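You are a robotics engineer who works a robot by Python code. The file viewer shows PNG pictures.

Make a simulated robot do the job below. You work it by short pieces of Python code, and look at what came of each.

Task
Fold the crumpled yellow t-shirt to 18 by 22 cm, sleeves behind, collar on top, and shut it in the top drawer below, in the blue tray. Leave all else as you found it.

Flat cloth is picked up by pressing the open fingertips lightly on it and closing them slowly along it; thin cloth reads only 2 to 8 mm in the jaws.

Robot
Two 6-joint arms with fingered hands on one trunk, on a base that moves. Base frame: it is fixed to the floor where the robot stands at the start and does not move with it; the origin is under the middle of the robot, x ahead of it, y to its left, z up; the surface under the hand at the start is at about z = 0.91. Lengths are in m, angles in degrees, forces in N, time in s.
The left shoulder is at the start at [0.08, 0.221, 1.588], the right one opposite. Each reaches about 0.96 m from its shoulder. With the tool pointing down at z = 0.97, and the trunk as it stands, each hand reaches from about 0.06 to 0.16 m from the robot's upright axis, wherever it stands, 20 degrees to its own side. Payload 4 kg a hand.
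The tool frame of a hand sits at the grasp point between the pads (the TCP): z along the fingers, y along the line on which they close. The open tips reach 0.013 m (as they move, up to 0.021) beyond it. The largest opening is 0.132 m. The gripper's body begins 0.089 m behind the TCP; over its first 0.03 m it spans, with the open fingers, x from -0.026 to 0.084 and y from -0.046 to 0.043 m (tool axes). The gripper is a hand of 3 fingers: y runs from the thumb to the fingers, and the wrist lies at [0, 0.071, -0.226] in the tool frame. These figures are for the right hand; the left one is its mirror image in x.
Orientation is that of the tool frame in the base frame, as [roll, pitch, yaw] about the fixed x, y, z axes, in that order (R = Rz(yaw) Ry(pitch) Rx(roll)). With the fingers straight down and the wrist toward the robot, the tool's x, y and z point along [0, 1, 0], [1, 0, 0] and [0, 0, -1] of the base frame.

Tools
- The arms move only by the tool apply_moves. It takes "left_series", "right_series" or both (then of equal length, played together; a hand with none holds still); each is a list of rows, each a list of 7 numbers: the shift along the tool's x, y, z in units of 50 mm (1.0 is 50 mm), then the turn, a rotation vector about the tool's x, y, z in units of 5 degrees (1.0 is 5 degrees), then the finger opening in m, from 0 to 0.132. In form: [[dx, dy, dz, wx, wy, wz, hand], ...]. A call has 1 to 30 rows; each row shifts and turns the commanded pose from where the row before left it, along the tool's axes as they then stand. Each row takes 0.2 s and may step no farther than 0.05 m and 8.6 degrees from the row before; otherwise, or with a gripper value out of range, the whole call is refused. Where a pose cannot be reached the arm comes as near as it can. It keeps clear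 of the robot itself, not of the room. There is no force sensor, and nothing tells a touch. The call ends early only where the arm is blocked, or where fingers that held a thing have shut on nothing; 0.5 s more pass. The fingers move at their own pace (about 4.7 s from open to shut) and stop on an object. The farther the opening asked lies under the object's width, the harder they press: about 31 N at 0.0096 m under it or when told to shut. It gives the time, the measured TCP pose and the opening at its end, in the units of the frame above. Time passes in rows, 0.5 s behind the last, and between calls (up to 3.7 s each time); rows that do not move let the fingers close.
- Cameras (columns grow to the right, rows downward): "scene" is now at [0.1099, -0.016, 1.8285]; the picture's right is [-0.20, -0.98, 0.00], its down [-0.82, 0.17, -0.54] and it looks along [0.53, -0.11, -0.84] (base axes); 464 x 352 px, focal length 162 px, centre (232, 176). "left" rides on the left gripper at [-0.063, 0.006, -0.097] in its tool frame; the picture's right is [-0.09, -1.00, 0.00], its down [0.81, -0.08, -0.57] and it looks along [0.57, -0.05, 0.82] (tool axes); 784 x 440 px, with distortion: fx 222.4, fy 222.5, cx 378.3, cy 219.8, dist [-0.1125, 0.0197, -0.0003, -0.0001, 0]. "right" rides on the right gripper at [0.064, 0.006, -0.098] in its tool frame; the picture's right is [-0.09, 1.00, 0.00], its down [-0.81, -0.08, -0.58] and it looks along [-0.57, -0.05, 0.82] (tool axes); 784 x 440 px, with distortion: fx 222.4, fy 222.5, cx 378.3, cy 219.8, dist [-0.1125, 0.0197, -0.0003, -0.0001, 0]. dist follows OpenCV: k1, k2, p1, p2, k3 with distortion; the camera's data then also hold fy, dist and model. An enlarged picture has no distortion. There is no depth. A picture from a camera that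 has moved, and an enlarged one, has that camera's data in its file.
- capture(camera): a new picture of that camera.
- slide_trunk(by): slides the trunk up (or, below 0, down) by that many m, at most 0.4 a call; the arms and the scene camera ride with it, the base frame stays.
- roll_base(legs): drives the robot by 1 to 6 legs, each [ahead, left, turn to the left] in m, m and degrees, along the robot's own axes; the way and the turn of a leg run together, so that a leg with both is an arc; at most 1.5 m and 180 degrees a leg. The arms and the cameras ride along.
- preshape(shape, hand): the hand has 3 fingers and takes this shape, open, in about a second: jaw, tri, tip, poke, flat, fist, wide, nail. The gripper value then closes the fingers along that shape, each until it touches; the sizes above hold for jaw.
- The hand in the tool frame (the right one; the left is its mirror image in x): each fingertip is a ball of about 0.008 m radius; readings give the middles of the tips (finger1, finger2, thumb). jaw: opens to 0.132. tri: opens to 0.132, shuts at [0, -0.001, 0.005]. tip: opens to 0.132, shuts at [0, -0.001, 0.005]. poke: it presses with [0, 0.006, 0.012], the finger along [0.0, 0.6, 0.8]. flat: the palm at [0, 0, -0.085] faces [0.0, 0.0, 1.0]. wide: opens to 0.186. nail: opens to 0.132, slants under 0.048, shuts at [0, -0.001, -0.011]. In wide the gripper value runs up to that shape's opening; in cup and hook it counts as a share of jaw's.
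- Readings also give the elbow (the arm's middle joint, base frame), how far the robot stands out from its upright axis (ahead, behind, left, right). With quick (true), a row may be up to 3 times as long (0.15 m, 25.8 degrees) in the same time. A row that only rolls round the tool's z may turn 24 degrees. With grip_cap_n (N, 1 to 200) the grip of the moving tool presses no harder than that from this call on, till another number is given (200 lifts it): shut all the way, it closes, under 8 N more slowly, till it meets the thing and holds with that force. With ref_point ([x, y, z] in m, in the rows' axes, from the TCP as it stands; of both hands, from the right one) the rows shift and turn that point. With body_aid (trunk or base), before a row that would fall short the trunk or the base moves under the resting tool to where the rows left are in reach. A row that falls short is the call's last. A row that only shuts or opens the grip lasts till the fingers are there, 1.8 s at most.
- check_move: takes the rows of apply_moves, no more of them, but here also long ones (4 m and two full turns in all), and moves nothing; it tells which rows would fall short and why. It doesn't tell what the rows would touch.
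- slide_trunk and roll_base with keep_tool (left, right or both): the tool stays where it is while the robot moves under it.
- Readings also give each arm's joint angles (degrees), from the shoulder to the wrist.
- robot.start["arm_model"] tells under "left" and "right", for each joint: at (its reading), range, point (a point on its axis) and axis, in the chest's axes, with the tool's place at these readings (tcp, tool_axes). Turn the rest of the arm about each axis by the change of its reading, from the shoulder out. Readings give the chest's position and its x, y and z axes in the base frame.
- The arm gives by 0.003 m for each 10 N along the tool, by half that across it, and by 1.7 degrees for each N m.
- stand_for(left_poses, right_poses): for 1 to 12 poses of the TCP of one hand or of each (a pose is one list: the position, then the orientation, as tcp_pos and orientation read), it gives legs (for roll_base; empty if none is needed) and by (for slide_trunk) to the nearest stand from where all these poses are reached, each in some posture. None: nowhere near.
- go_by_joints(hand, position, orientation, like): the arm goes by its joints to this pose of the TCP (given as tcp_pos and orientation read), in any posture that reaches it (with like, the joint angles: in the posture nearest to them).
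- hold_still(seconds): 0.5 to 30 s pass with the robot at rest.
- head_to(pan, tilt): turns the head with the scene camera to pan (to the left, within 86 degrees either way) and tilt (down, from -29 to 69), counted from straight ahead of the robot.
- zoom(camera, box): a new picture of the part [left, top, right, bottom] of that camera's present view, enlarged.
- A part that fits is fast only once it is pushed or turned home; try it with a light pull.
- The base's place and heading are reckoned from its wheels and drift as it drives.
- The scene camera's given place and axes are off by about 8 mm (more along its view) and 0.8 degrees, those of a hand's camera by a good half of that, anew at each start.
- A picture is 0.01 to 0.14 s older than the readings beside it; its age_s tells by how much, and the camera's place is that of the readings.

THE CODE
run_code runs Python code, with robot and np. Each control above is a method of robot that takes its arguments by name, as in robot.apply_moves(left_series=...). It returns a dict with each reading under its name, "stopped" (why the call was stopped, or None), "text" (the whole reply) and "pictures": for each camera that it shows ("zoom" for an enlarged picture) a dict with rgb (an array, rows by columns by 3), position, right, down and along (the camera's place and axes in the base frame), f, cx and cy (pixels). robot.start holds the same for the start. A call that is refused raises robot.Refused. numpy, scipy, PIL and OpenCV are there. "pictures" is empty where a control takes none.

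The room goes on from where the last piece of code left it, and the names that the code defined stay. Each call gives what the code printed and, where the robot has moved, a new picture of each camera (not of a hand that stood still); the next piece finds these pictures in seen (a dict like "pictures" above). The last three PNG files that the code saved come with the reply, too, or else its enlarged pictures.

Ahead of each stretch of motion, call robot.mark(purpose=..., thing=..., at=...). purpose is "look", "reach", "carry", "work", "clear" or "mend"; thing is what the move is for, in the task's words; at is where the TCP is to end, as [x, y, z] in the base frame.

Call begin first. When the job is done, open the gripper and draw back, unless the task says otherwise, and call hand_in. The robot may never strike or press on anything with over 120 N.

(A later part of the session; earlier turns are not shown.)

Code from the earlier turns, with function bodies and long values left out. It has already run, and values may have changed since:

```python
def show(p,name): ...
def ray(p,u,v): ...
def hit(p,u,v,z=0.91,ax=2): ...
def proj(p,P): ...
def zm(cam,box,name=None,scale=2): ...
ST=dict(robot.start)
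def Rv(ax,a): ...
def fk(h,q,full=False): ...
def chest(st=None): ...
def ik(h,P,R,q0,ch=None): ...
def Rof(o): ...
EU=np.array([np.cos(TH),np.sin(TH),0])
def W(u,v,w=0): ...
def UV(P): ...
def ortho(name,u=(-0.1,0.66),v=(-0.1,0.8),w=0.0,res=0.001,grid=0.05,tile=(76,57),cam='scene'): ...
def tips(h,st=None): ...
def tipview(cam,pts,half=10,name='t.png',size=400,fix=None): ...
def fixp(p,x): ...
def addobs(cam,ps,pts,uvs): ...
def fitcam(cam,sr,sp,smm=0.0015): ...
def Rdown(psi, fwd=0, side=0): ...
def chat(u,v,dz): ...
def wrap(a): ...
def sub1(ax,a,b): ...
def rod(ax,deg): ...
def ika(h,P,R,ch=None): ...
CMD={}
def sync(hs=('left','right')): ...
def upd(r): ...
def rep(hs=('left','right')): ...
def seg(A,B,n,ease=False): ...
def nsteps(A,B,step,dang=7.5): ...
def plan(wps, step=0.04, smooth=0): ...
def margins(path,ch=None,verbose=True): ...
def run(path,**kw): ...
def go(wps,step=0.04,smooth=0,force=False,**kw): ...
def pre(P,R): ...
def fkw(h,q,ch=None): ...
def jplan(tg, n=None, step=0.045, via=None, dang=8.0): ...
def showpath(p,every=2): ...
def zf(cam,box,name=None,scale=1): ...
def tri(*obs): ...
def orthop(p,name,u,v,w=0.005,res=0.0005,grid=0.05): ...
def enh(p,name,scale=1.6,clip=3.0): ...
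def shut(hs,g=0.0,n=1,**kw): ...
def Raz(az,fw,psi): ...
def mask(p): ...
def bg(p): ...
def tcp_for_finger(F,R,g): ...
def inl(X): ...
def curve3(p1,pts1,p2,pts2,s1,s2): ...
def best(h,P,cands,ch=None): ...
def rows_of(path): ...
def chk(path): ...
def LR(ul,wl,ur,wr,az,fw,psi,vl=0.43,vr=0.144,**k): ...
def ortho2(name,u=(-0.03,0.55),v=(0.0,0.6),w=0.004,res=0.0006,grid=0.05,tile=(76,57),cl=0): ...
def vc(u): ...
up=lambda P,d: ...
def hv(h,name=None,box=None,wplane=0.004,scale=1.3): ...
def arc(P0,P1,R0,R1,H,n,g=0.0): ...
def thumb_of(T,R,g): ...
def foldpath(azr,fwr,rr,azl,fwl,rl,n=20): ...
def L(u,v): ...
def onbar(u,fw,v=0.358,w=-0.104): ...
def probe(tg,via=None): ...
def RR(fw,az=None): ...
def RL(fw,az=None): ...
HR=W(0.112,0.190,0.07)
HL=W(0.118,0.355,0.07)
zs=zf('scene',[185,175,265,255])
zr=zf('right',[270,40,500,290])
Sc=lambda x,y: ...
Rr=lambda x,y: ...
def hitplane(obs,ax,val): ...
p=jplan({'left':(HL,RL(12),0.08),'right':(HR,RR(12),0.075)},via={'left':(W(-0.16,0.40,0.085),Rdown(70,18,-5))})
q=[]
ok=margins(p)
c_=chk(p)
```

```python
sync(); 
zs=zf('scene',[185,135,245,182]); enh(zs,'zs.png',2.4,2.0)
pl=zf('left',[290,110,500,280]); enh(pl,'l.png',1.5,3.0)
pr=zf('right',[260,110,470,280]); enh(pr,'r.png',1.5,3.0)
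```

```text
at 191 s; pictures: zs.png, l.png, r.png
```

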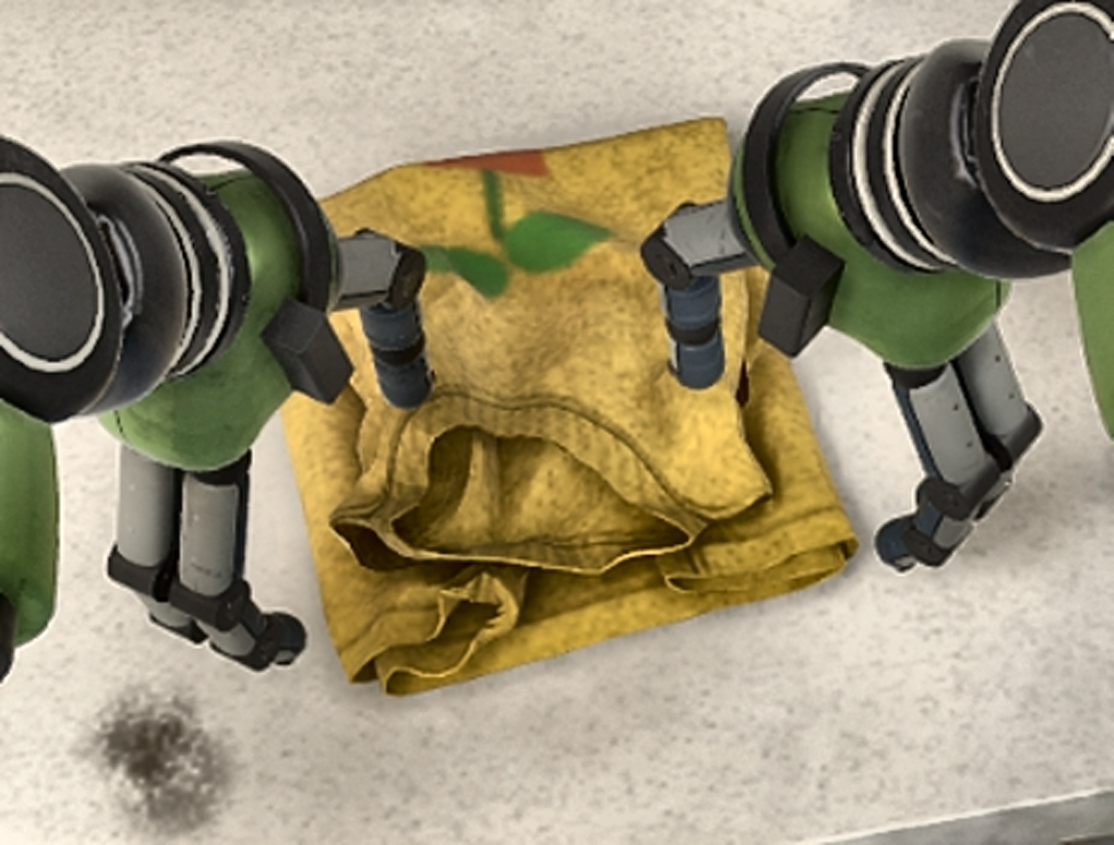

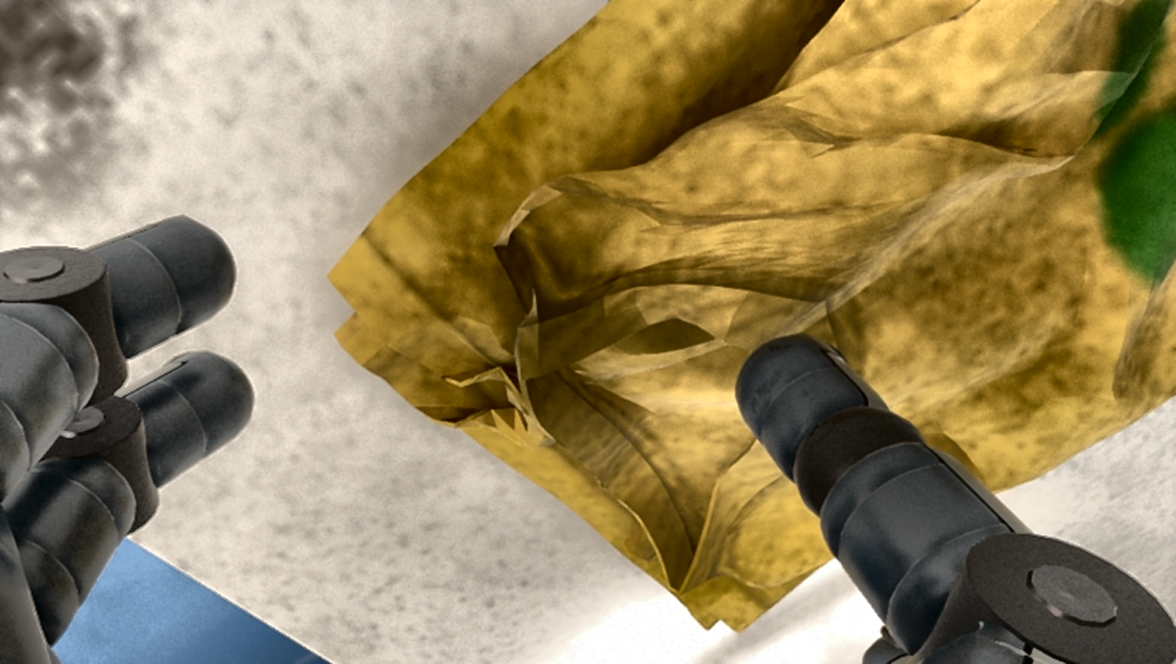

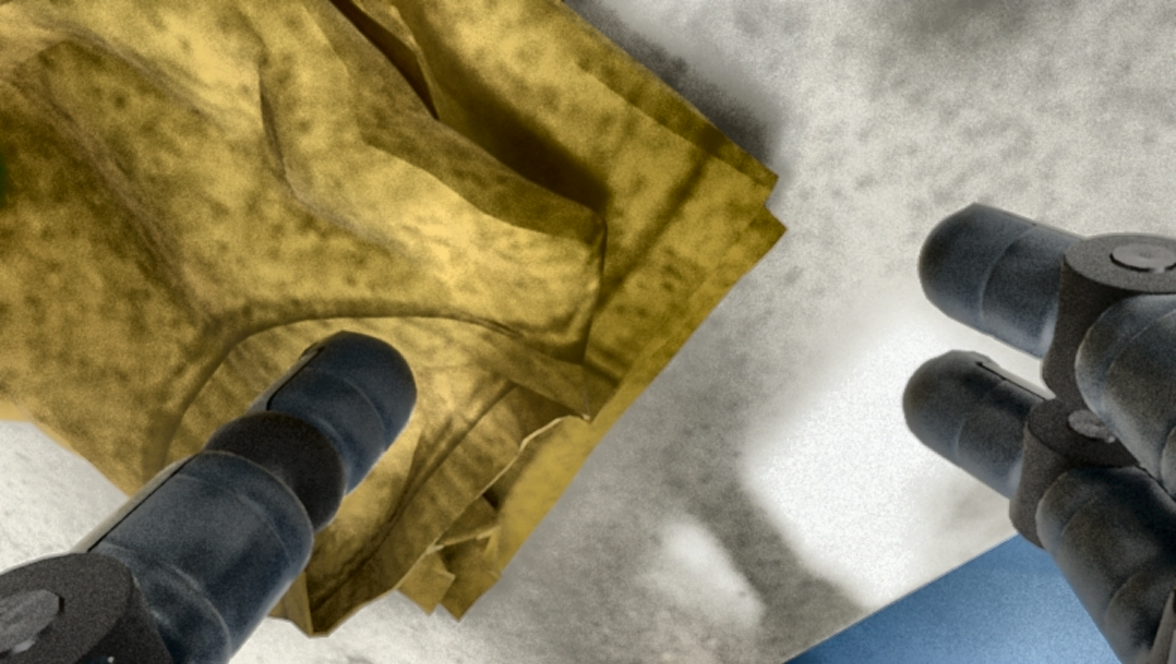

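```python
Sc=lambda x,y:(zs,(x+.5)/2.4-.5,(y+.5)/2.4-.5)
Rr=lambda x,y:(pr,(x+.5)/1.5-.5,(y+.5)/1.5-.5)
L=lambda x,y:(pl,(x+.5)/1.5-.5,(y+.5)/1.5-.5)
for nm,obs in [('R hem inner',(Sc(857,543),Rr(778,177))),('R hem outer',(Sc(845,565),Rr(787,229))),('R shoulder',(Sc(771,494),Rr(605,222))),
               ('R collar corner',(Sc(695,541),Rr(590,418),L(677,590))),('R seam',(Sc(706,521),Rr(583,362))),
               ('L hem inner',(Sc(351,680),L(328,277))),('L hem outer',(Sc(387,693),L(333,335))),('L shoulder',(Sc(331,523),L(497,247))),('L collar corner',(Sc(380,530),L(530,322)))]:
    X,e=tri(*obs); print(nm,UV(X).round(4),e)
for w in (0.012,0.02,0.028):
    print(w,'L top edge',[UV(hit(*L(*q),0.91+w))[:2].round(3) for q in [(560,178),(640,165),(700,125),(775,92)]])
    print(w,'R top edge',[UV(hit(*Rr(*q),0.91+w))[:2].round(3) for q in [(595,212),(520,175),(436,118),(350,20)]])
print('L hem side',[UV(hit(*L(*q),0.918))[:2].round(3) for q in [(380,212),(440,152),(520,68),(600,5)]])
print('R hem side',[UV(hit(*Rr(*q),0.918))[:2].round(3) for q in [(740,143),(660,80),(570,5)]])
for h in('left','right'): print(h,[UV(t).round(4) for t in tips(h)])
```

```text
R hem inner [0.1092 0.1754 0.0115] [0.8, 0.8]
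R hem outer [0.1007 0.1814 0.0119] [0.6, 0.6]
R shoulder [0.1292 0.2016 0.0205] [0.6, 0.6]
R collar corner [0.1062 0.2332 0.0305] [2.0, 1.1, 1.7]
R seam [0.1151 0.2257 0.0293] [1.3, 1.3]
L hem inner [0.0915 0.3554 0.006 ] [2.5, 2.5]
L hem outer [0.083  0.3442 0.0068] [2.7, 2.7]
L shoulder [0.129  0.3528 0.0421] [3.6, 3.6]
L collar corner [0.1246 0.3364 0.0404] [2.6, 2.6]
0.012 L top edge [array([0.143, 0.346]), array([0.159, 0.337]), array([0.173, 0.337]), array([0.189, 0.332])]
0.012 R top edge [array([0.131, 0.205]), array([0.147, 0.21 ]), array([0.167, 0.212]), array([0.189, 0.208])]
0.02 L top edge [array([0.143, 0.35 ]), array([0.158, 0.341]), array([0.171, 0.341]), array([0.187, 0.337])]
0.02 R top edge [array([0.132, 0.201]), array([0.147, 0.205]), array([0.165, 0.208]), array([0.187, 0.204])]
0.028 L top edge [array([0.143, 0.353]), array([0.157, 0.345]), array([0.17 , 0.345]), array([0.184, 0.341])]
0.028 R top edge [array([0.132, 0.197]), array([0.146, 0.201]), array([0.164, 0.203]), array([0.184, 0.2  ])]
L hem side [array([0.109, 0.363]), array([0.127, 0.365]), array([0.149, 0.368]), array([0.168, 0.367])]
R hem side [array([0.118, 0.176]), array([0.137, 0.177]), array([0.158, 0.179])]
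left [array([0.0913, 0.3886, 0.0558]), array([0.0768, 0.3705, 0.0556]), array([0.1559, 0.3196, 0.0762])]
right [array([0.0883, 0.1512, 0.0564]), array([0.0718, 0.1689, 0.0555]), array([0.1441, 0.223 , 0.0764])]
at 191 s; pictures: none, as the robot has not moved
```

```python
def pinchpose(h,T,g,wf=0.009,fw=None):
    d=g+0.0175
    if fw is None: fw=np.degrees(np.arcsin(np.clip((UV(T)[2]-wf-0.001)/d,0,0.9)))
    R=RL(fw) if h=='left' else RR(fw)
    return (np.array(T)-R@np.array([0,-(g/2+0.0095),0.004]),R,g)
TL=W(0.159,0.320,0.026); TR=W(0.150,0.226,0.025)
a=pinchpose('left',TL,0.08); b=pinchpose('right',TR,0.072)
for P,R,g in (a,b): print(UV(P),[UV(P+R@np.array([x,g/2+0.008,0.005])).round(4) for x in(-0.012,0.012)])
wps=[{'left':(up(a[0],0.018),a[1],a[2]),'right':(up(b[0],0.018),b[1],b[2]),'step':0.02},{'left':a,'right':b,'step':0.007}]
p=plan(wps); c_=chk(p); print(c_)
if c_[0]:
    robot.mark(purpose='reach',thing='folded yellow t-shirt',at=list(map(float,a[0])))
    go(wps)
    for h in('left','right'): print(h,[UV(t).round(4) for t in tips(h)])
    pl=zf('left',[250,100,500,290]); enh(pl,'l.png',1.4,2.0)
    pr=zf('right',[260,100,510,290]); enh(pr,'r.png',1.4,2.0)
    zs=zf('scene',[185,135,245,182]); enh(zs,'zs.png',2.2,2.0)
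```

```text
[0.1211 0.3518 0.0218] [array([0.0932, 0.3909, 0.009 ]), array([0.0777, 0.3725, 0.009 ])]
[0.1173 0.1944 0.0213] [array([0.0783, 0.1735, 0.009 ]), array([0.095 , 0.1562, 0.009 ])]
(True, 'every row is in reach\nleft fingertips at the last pose, as now bent (base frame): [[0.664, 0.026, 0.919], [0.648, 0.008, 0.919], [0.722, -0.052, 0.936]]\nright fingertips at the last pose, as now bent (base frame): [[0.641, -0.21, 0.919], [0.627, -0.191, 0.918], [0.705, -0.145, 0.935]]')
left 5 margins 29 30 30 31 32 | max dq 4 end q [-10.  27.   0.  66.  29. -52. 140.]
right 5 margins 38 39 40 41 41 | max dq 4 end q [ -5.  27.   0.  67.  35. -57. 131.]
t 192.2 stopped None
left uvw [0.1214 0.352  0.0224] err [0.2973 0.1762 0.5773] ang 0.2 open 0.0787 q [-9.7, 26.5, 0.0, 67.5, 29.0, -52.2, 140.7]
   tips [[-0.0111, 0.0469, 0.0049], [0.0121, 0.0463, 0.0051], [0.0001, -0.0492, 0.0042]] w [0.0097 0.0097 0.0265]
right uvw [0.1185 0.1939 0.0224] err [ 1.1739 -0.5536  1.0823] ang 0.4 open 0.0718 q [-5.0, 25.8, 0.0, 68.5, 35.1, -56.9, 131.0]
   tips [[0.0119, 0.0438, 0.0058], [-0.0113, 0.0443, 0.0042], [0.0004, -0.0449, 0.0042]] w [0.0092 0.0106 0.026 ]
left [array([0.0938, 0.3897, 0.0097]), array([0.0793, 0.3716, 0.0097]), array([0.159 , 0.3202, 0.0265])]
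right [array([0.0965, 0.156 , 0.0092]), array([0.0798, 0.1721, 0.0106]), array([0.151, 0.225, 0.026])]
at 192 s; pictures: scene, right, left, l.png, r.png, zs.png
```

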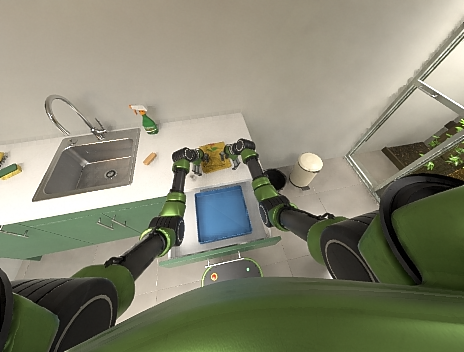

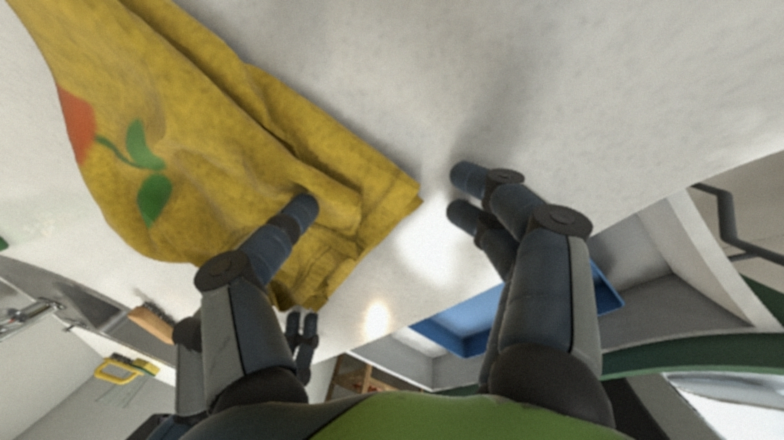

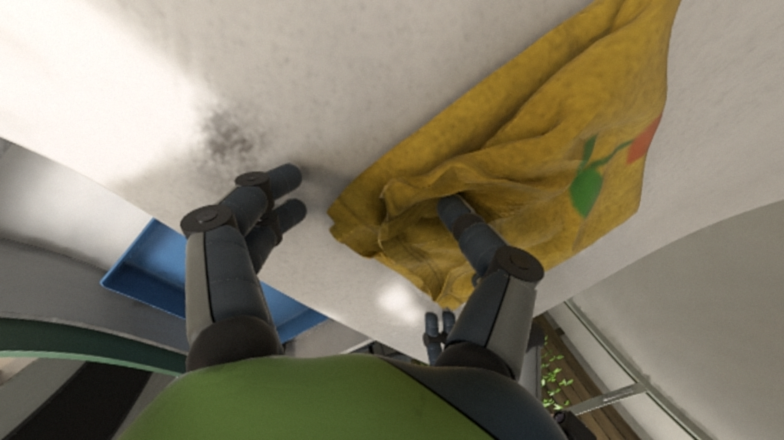

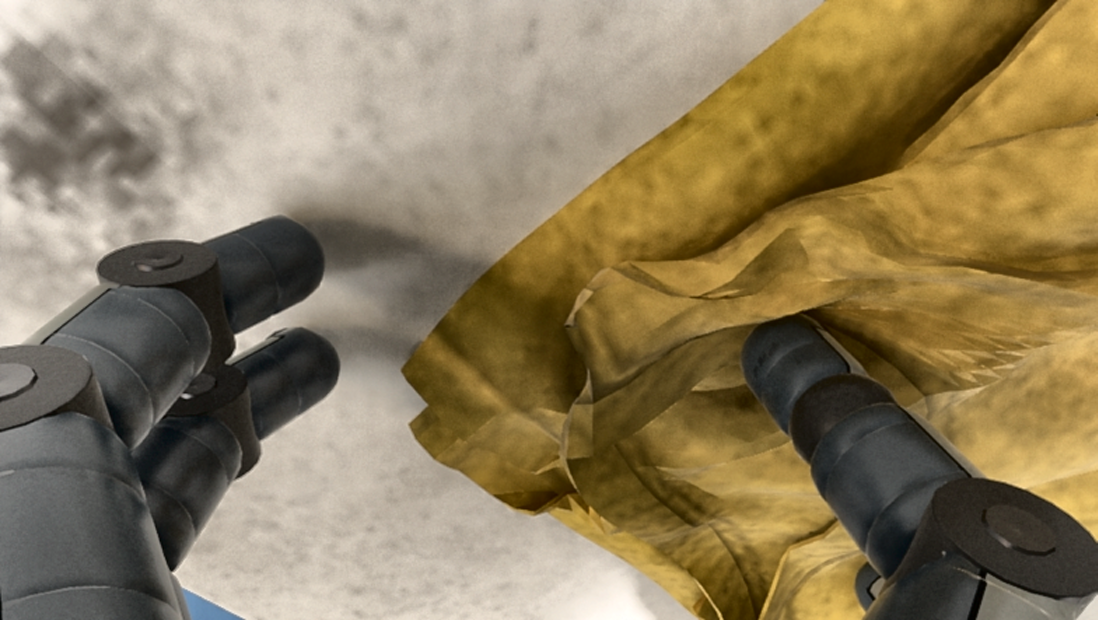

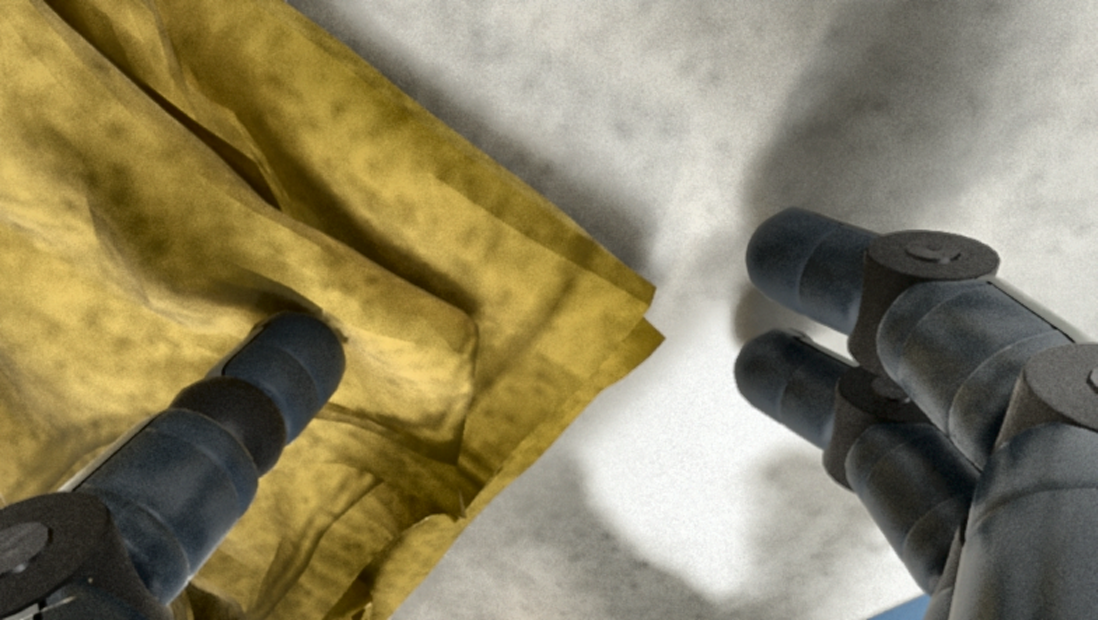

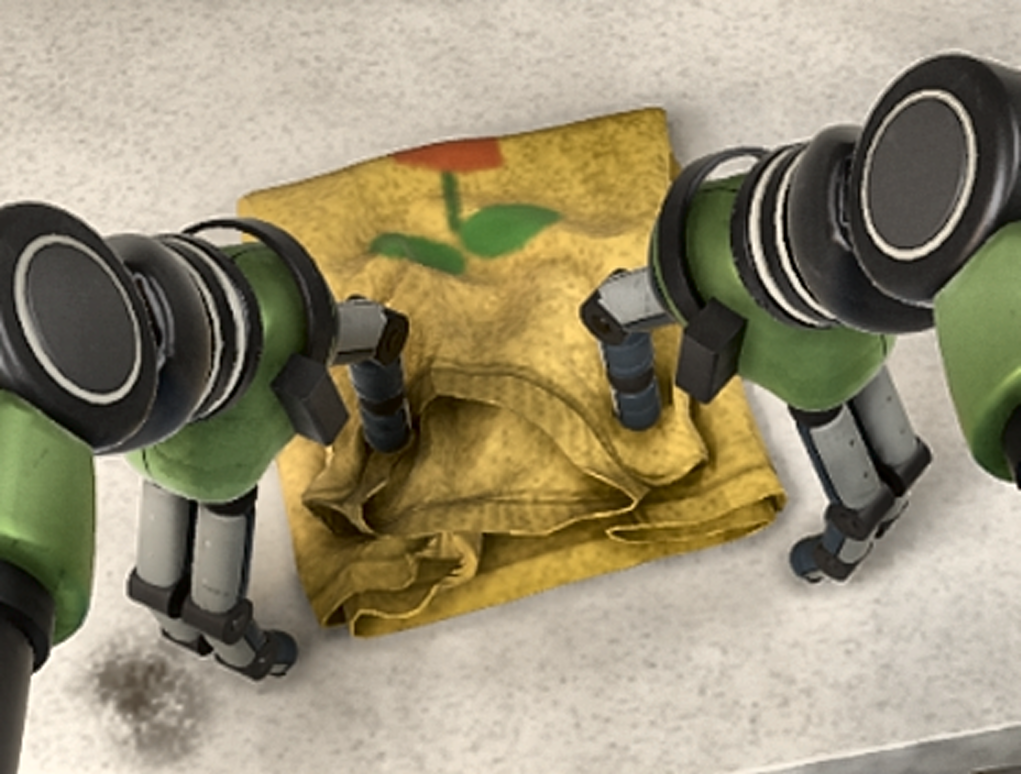

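```python
TL2=W(0.156,0.323,0.0215); TR2=W(0.149,0.225,0.0205)
pth={'left':[],'right':[]}
n=8
for i in range(1,n+1):
    s=i/n; k=min(1,i/3)
    tl=TL+(TL2-TL)*np.array([s,s,k]); tr=TR+(TR2-TR)*np.array([s,s,k])
    pth['left'].append(pinchpose('left',tl,0.08+(0.040-0.08)*s,wf=0.008))
    pth['right'].append(pinchpose('right',tr,0.072+(0.034-0.072)*s,wf=0.008))
c_=chk(pth); print(c_[0])
robot.mark(purpose='reach',thing='folded yellow t-shirt',at=list(map(float,pth['left'][-1][0])))
run(pth); rep()
for h in('left','right'): print(h,[UV(t).round(4) for t in tips(h)])
def views():
    global pl,pr,zs
    pl=zf('left',[250,100,500,290]); enh(pl,'l.png',1.4,2.0)
    pr=zf('right',[260,100,510,290]); enh(pr,'r.png',1.4,2.0)
    zs=zf('scene',[185,135,245,182]); enh(zs,'zs.png',2.2,2.0)
views()
```

```text
True
t 194.3 stopped None
left uvw [0.1332 0.3419 0.019 ] err [-0.1017 -0.1627  0.0087] ang 0.2 open 0.0186 q [-10.0, 27.5, 0.0, 64.4, 32.2, -48.1, 137.9]
   tips [[-0.0122, 0.01, 0.0022], [0.0122, 0.0092, 0.0029], [0.0009, -0.0113, -0.0003]] w [0.0147 0.0142 0.0217]
right uvw [0.1301 0.2062 0.0186] err [ 0.2562 -0.2397  0.1185] ang 0.2 open 0.0211 q [-5.5, 26.8, 0.0, 65.4, 38.3, -53.0, 128.7]
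   tips [[0.0124, 0.0067, -0.0001], [-0.0115, 0.0075, 0.0017], [0.0005, -0.0121, -0.0002]] w [0.0172 0.0153 0.0215]
left [array([0.134 , 0.3572, 0.0147]), array([0.1189, 0.338 , 0.0142]), array([0.141 , 0.3341, 0.0217])]
right [array([0.1339, 0.1927, 0.0172]), array([0.1171, 0.2097, 0.0153]), array([0.1389, 0.214 , 0.0215])]
at 195 s; pictures: scene, right, left, l.png, r.png, zs.png
```

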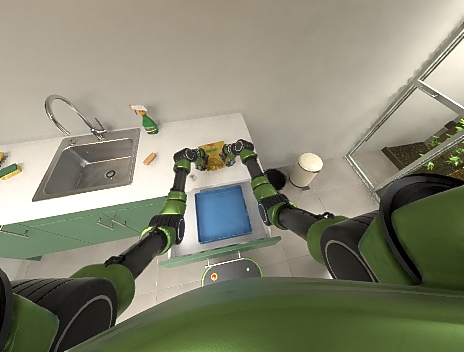

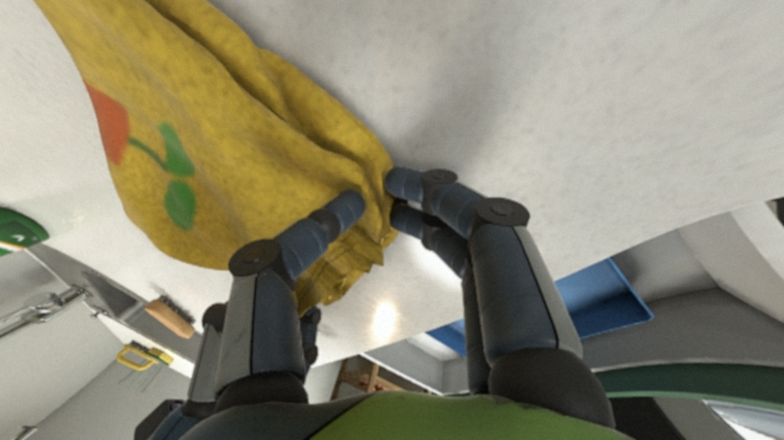

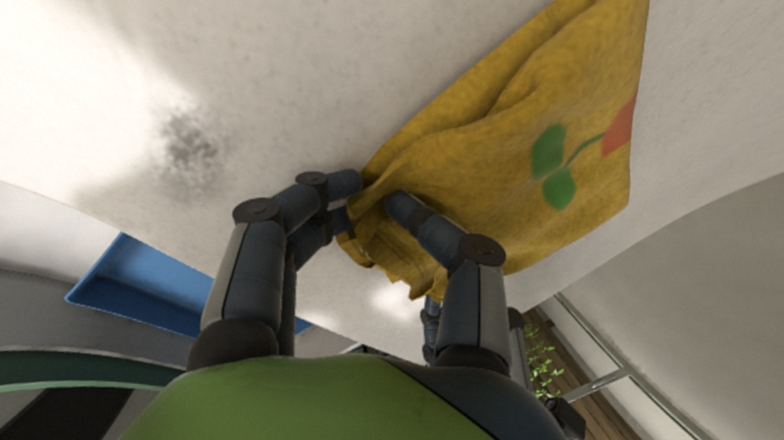

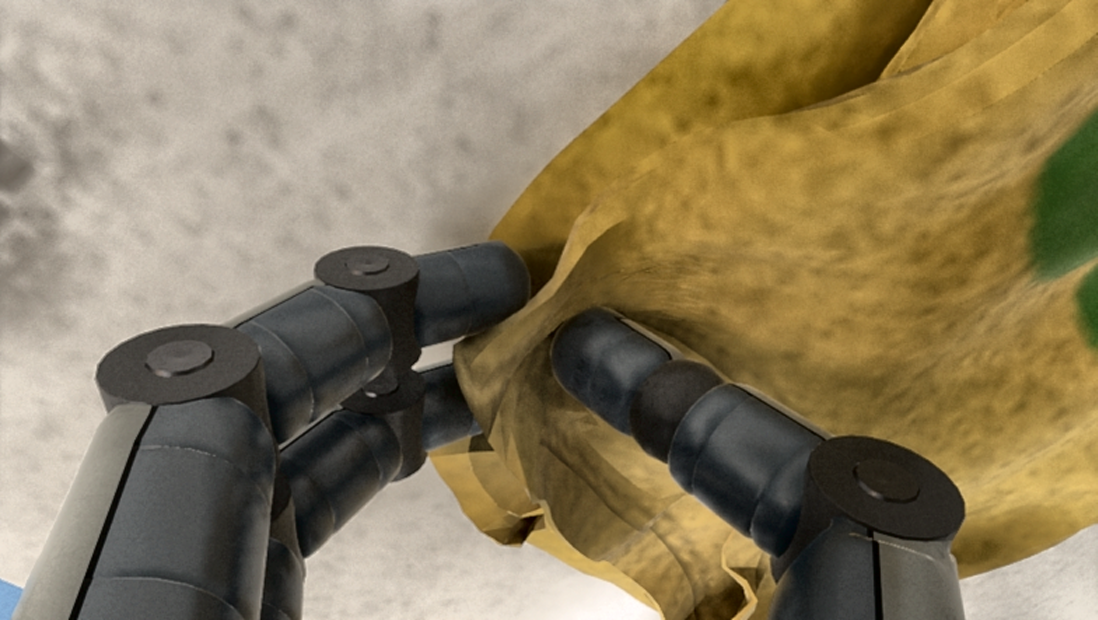

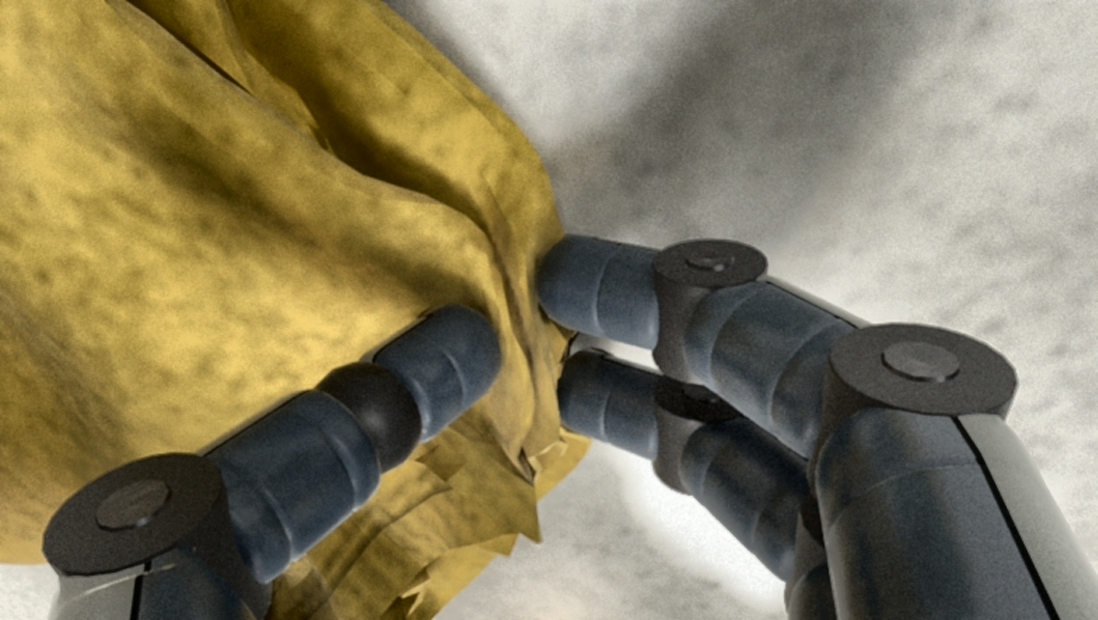

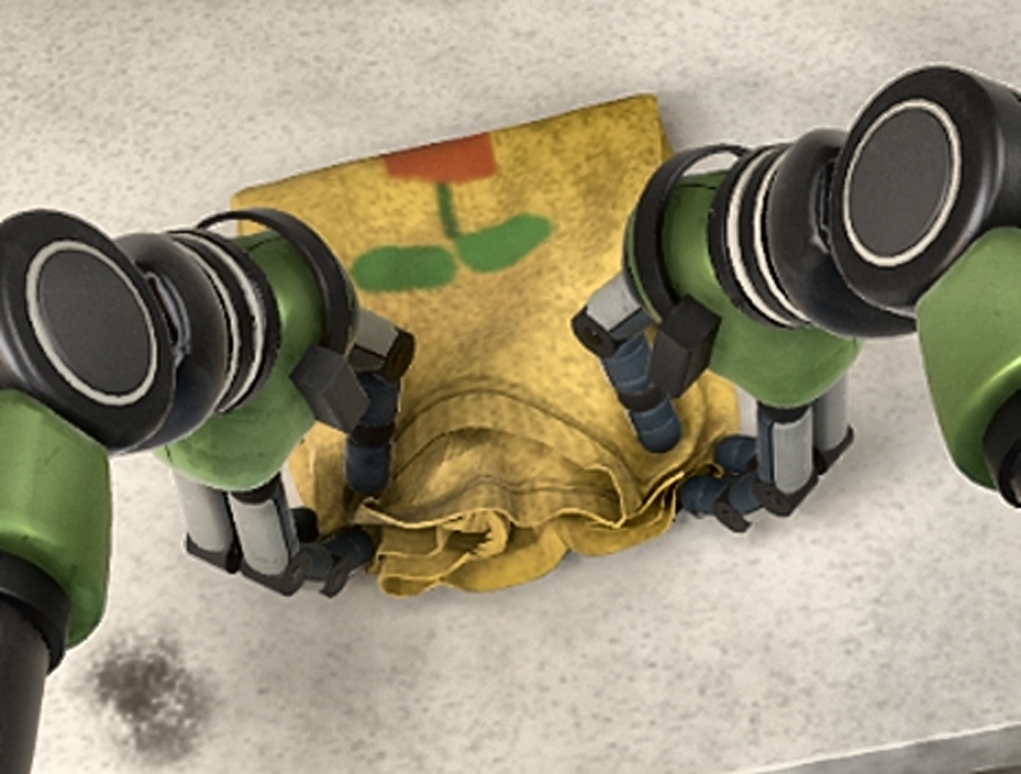

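```python
pl=zf('left',[320,150,430,260]); enh(pl,'l.png',1.6,3.0)
pr=zf('right',[330,150,440,260]); enh(pr,'r.png',1.6,3.0)
zs=zf('scene',[198,152,234,174]); enh(zs,'zs.png',2.4,2.0)
print(ST['text'])
```

```text
time_s: 194.3
left_tcp_pos: [0.6992, -0.0279, 0.929]
left_orientation: [-167.5, -0.1, -136.2]
left_opening: 0.0186
left_shape: jaw
left_fingertips: [[-0.0122, 0.01, 0.0022], [0.0122, 0.0092, 0.0029], [0.0009, -0.0113, -0.0003]]
left_joint angles: [-10.0, 27.5, 0.0, 64.4, 32.2, -48.1, 137.9]
left_elbow: [0.285, 0.154, 1.163]
right_tcp_pos: [0.6819, -0.1625, 0.9286]
right_orientation: [-167.3, -0.1, -52.1]
right_opening: 0.0211
right_shape: jaw
right_fingertips: [[0.0124, 0.0067, -0.0001], [-0.0115, 0.0075, 0.0017], [0.0005, -0.0121, -0.0002]]
right_joint angles: [-5.5, 26.8, 0.0, 65.4, 38.3, -53.0, 128.7]
right_elbow: [0.241, -0.23, 1.16]
left joints allow a turn about the tool's z of: [80.0, -20.0]
right joints allow a turn about the tool's z of: [30.0, -80.0]
trunk travel left (down, up): [-0.731, 0.109]
robot x, y, heading: [-0.013, 0.0015, -6.1]
stands out: [0.76, 0.29, 0.3, 0.3]
chest position: [-0.0125, 0.0003, 1.4777]
chest axes: [[0.994, -0.1093, -0.003], [0.1093, 0.994, 0.0001], [0.003, -0.0004, 1.0]]
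head pan, tilt: [-11.7, 57.0]
at 196 s; pictures: l.png, r.png, zs.png
```

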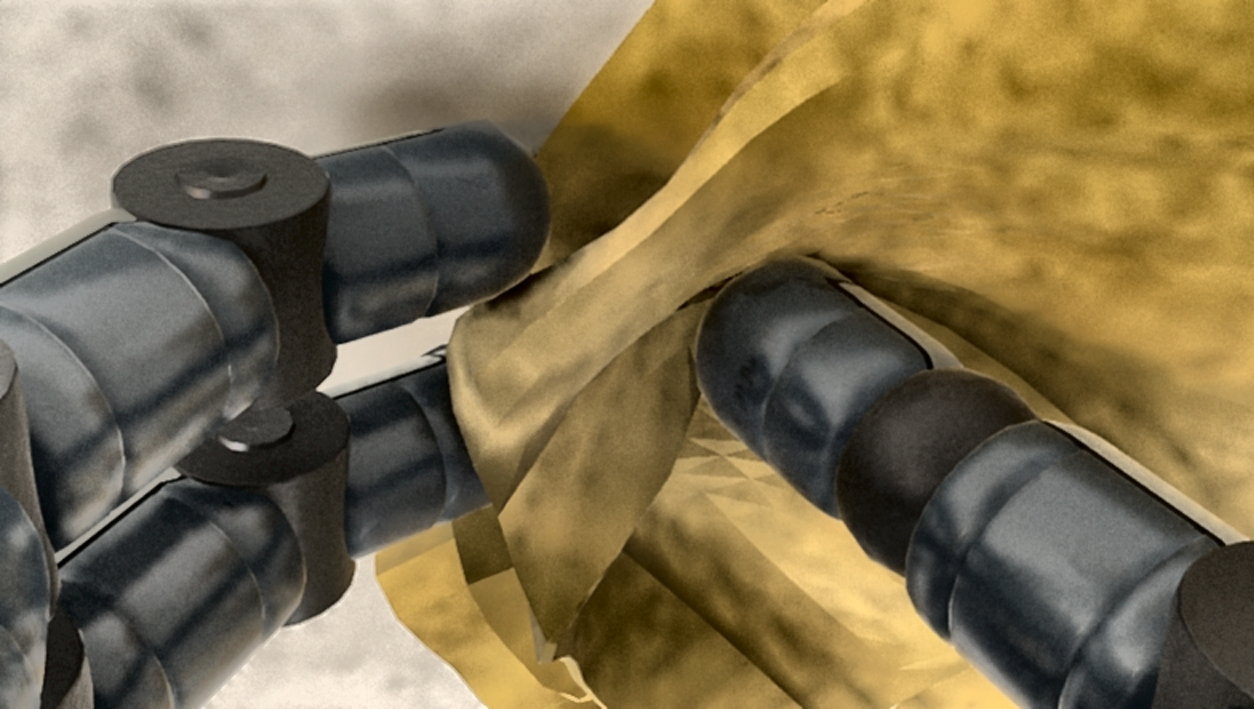

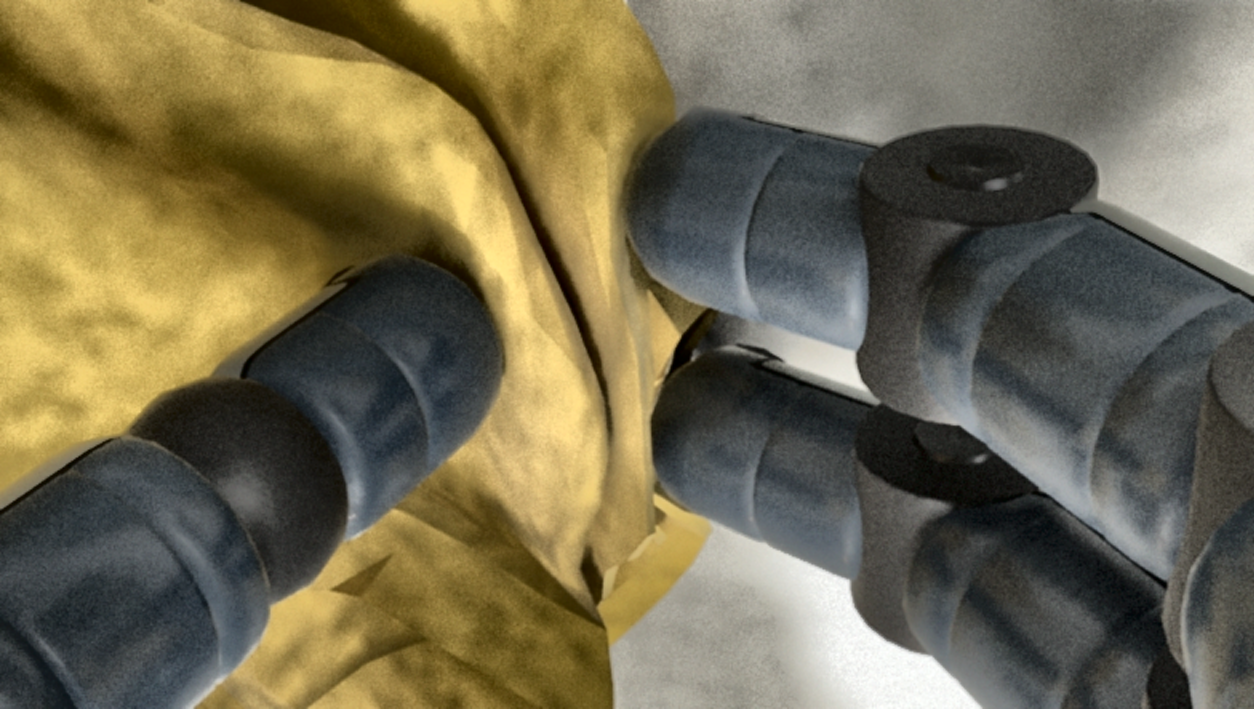

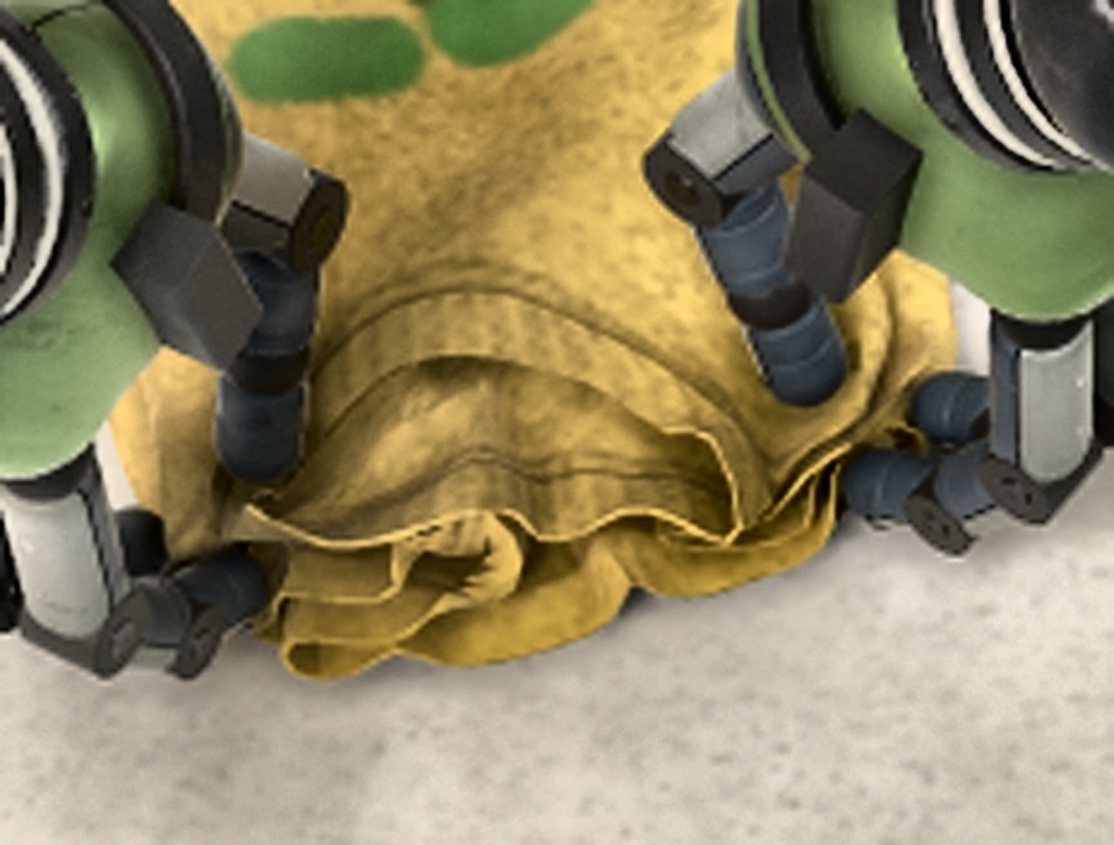

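```python
shut(['left','right'],0.0)
PL0=CMD['left'][0].copy(); PR0=CMD['right'][0].copy()
robot.mark(purpose='carry',thing='folded yellow t-shirt',at=list(map(float,up(PL0,0.04))))
go([{'left':(up(PL0,0.04)+0.004*EU,None,0.0),'right':(up(PR0,0.04)+0.004*EU,None,0.0),'step':0.01}])
views()
```

```text
t 197.4 stopped None
left uvw [0.1327 0.3418 0.0192] err [-0.6017 -0.1627  0.2087] ang 0.2 open 0.009 q [-10.0, 27.3, 0.0, 64.7, 32.2, -48.2, 138.0]
   tips [[-0.0116, 0.0045, 0.0014], [0.0126, 0.0041, 0.0018], [-0.0003, -0.0076, 0.0008]] w [0.0168 0.0166 0.0201]
right uvw [0.1303 0.2061 0.0185] err [ 0.4562 -0.3397  0.0185] ang 0.2 open 0.0114 q [-5.5, 26.8, 0.0, 65.4, 38.3, -53.0, 128.7]
   tips [[0.0124, 0.004, 0.0022], [-0.0123, 0.0061, 0.003], [0.0005, -0.0128, 0.0014]] w [0.0155 0.0142 0.0199]
left 5 margins 33 33 32 31 30 | max dq 1 end q [-10.  29.   0.  69.  30. -53. 142.]
right 5 margins 43 42 41 40 39 | max dq 1 end q [ -5.  28.   0.  70.  36. -58. 133.]
t 199.0 stopped None
left uvw [0.1359 0.3425 0.0588] err [-1.2798  0.5554 -0.1913] ang 0.2 open 0.0083 q [-9.9, 27.7, 0.0, 70.7, 29.5, -53.8, 142.2]
   tips [[-0.0116, 0.0045, 0.0014], [0.0118, 0.0033, 0.0022], [-0.0003, -0.0076, 0.0008]] w [0.0564 0.056  0.0597]
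right uvw [0.1341 0.2058 0.0586] err [ 0.2781 -0.6216  0.1185] ang 0.2 open 0.011 q [-5.5, 27.3, 0.0, 71.2, 35.7, -58.2, 133.3]
   tips [[0.0124, 0.004, 0.0022], [-0.0119, 0.0041, 0.0023], [-0.0001, -0.0109, 0.0013]] w [0.0556 0.0554 0.0597]
at 199 s; pictures: scene, right, left, l.png, r.png, zs.png
```

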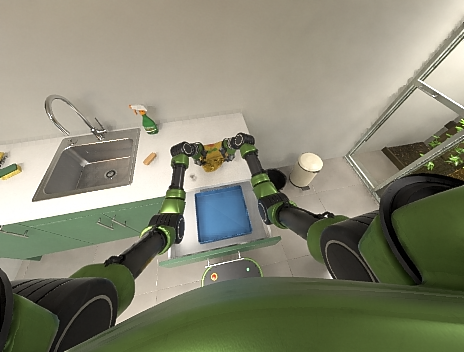

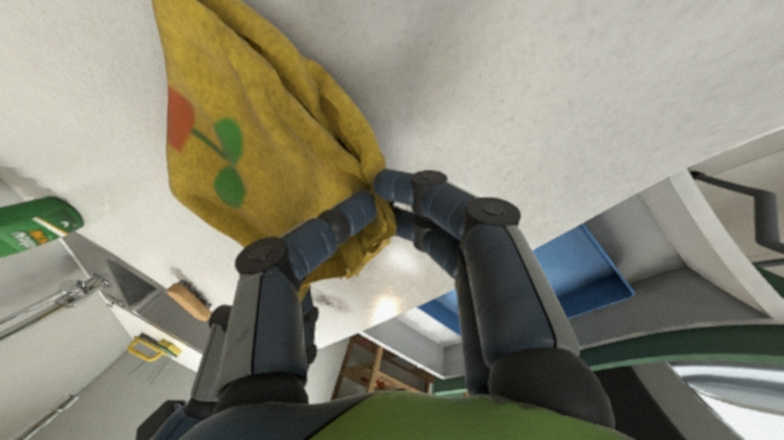

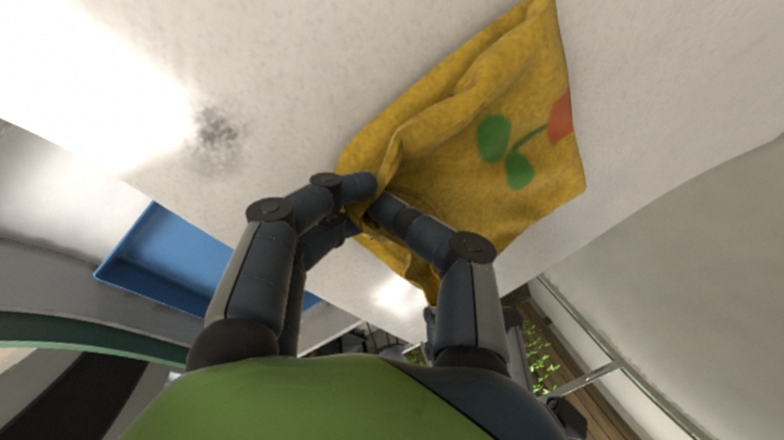

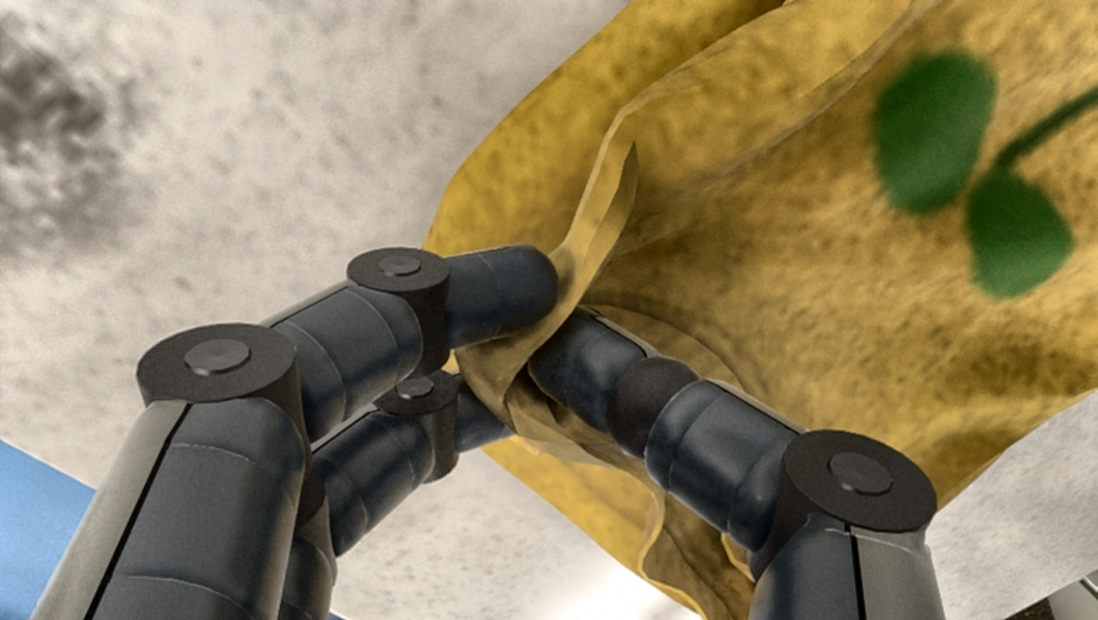

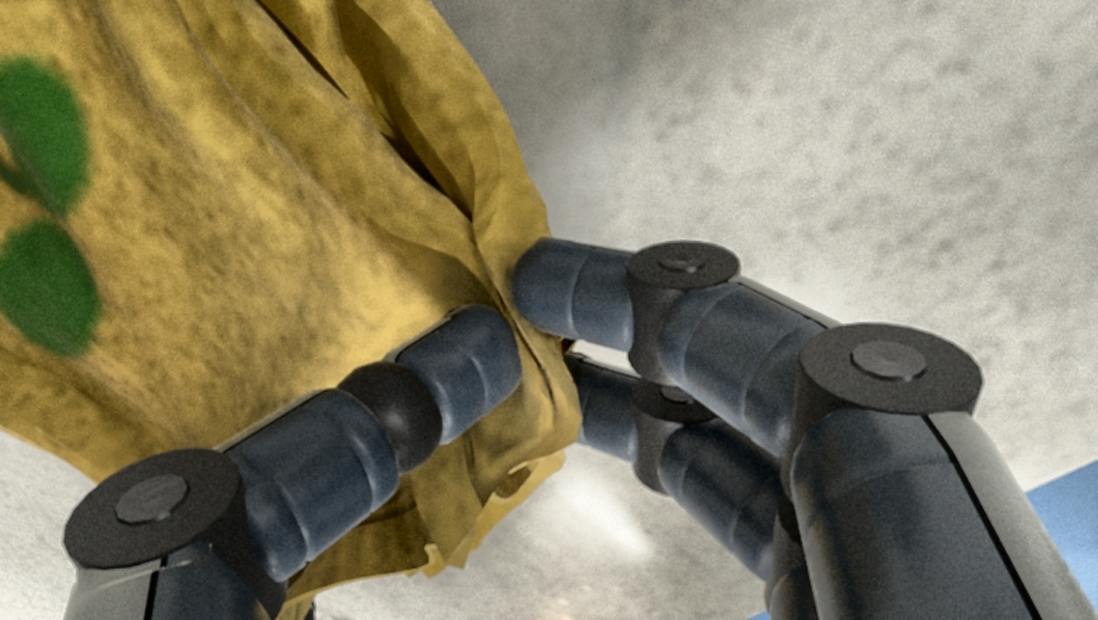

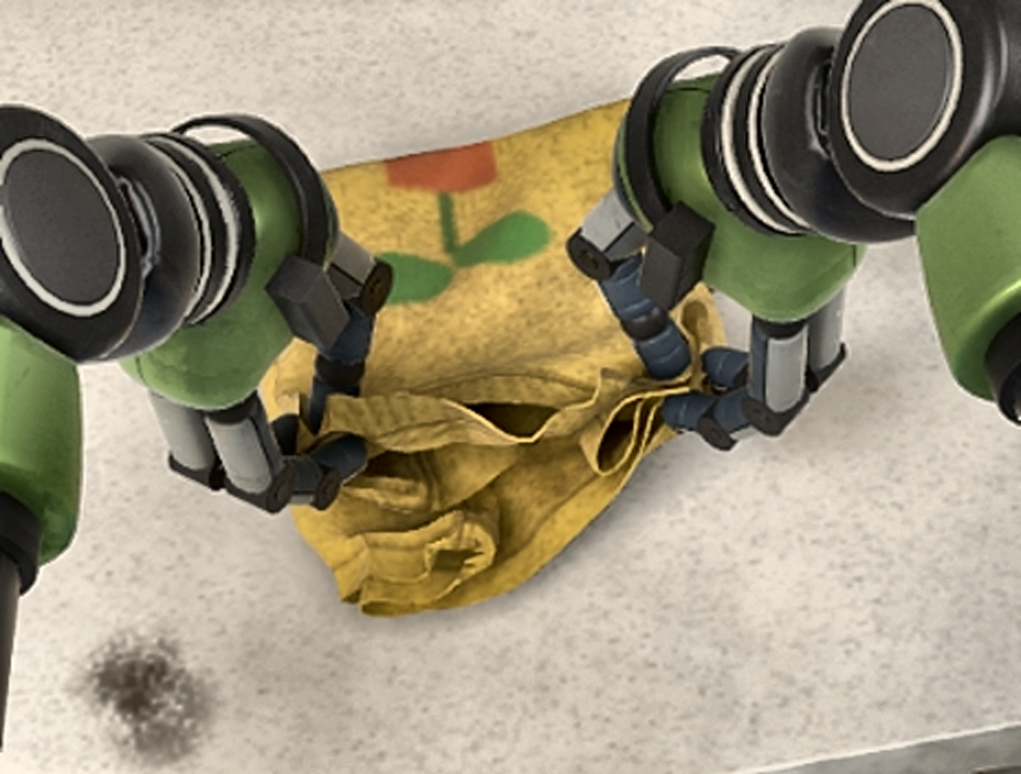

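```python
pl=zf('left',[300,130,470,280]); enh(pl,'l.png',1.5,3.0)
zs=zf('scene',[196,148,236,178]); enh(zs,'zs.png',2.4,2.0)
pr=zf('right',[270,170,430,330]); enh(pr,'r.png',1.5,3.0)
```

```text
at 199 s; pictures: l.png, zs.png, r.png
```

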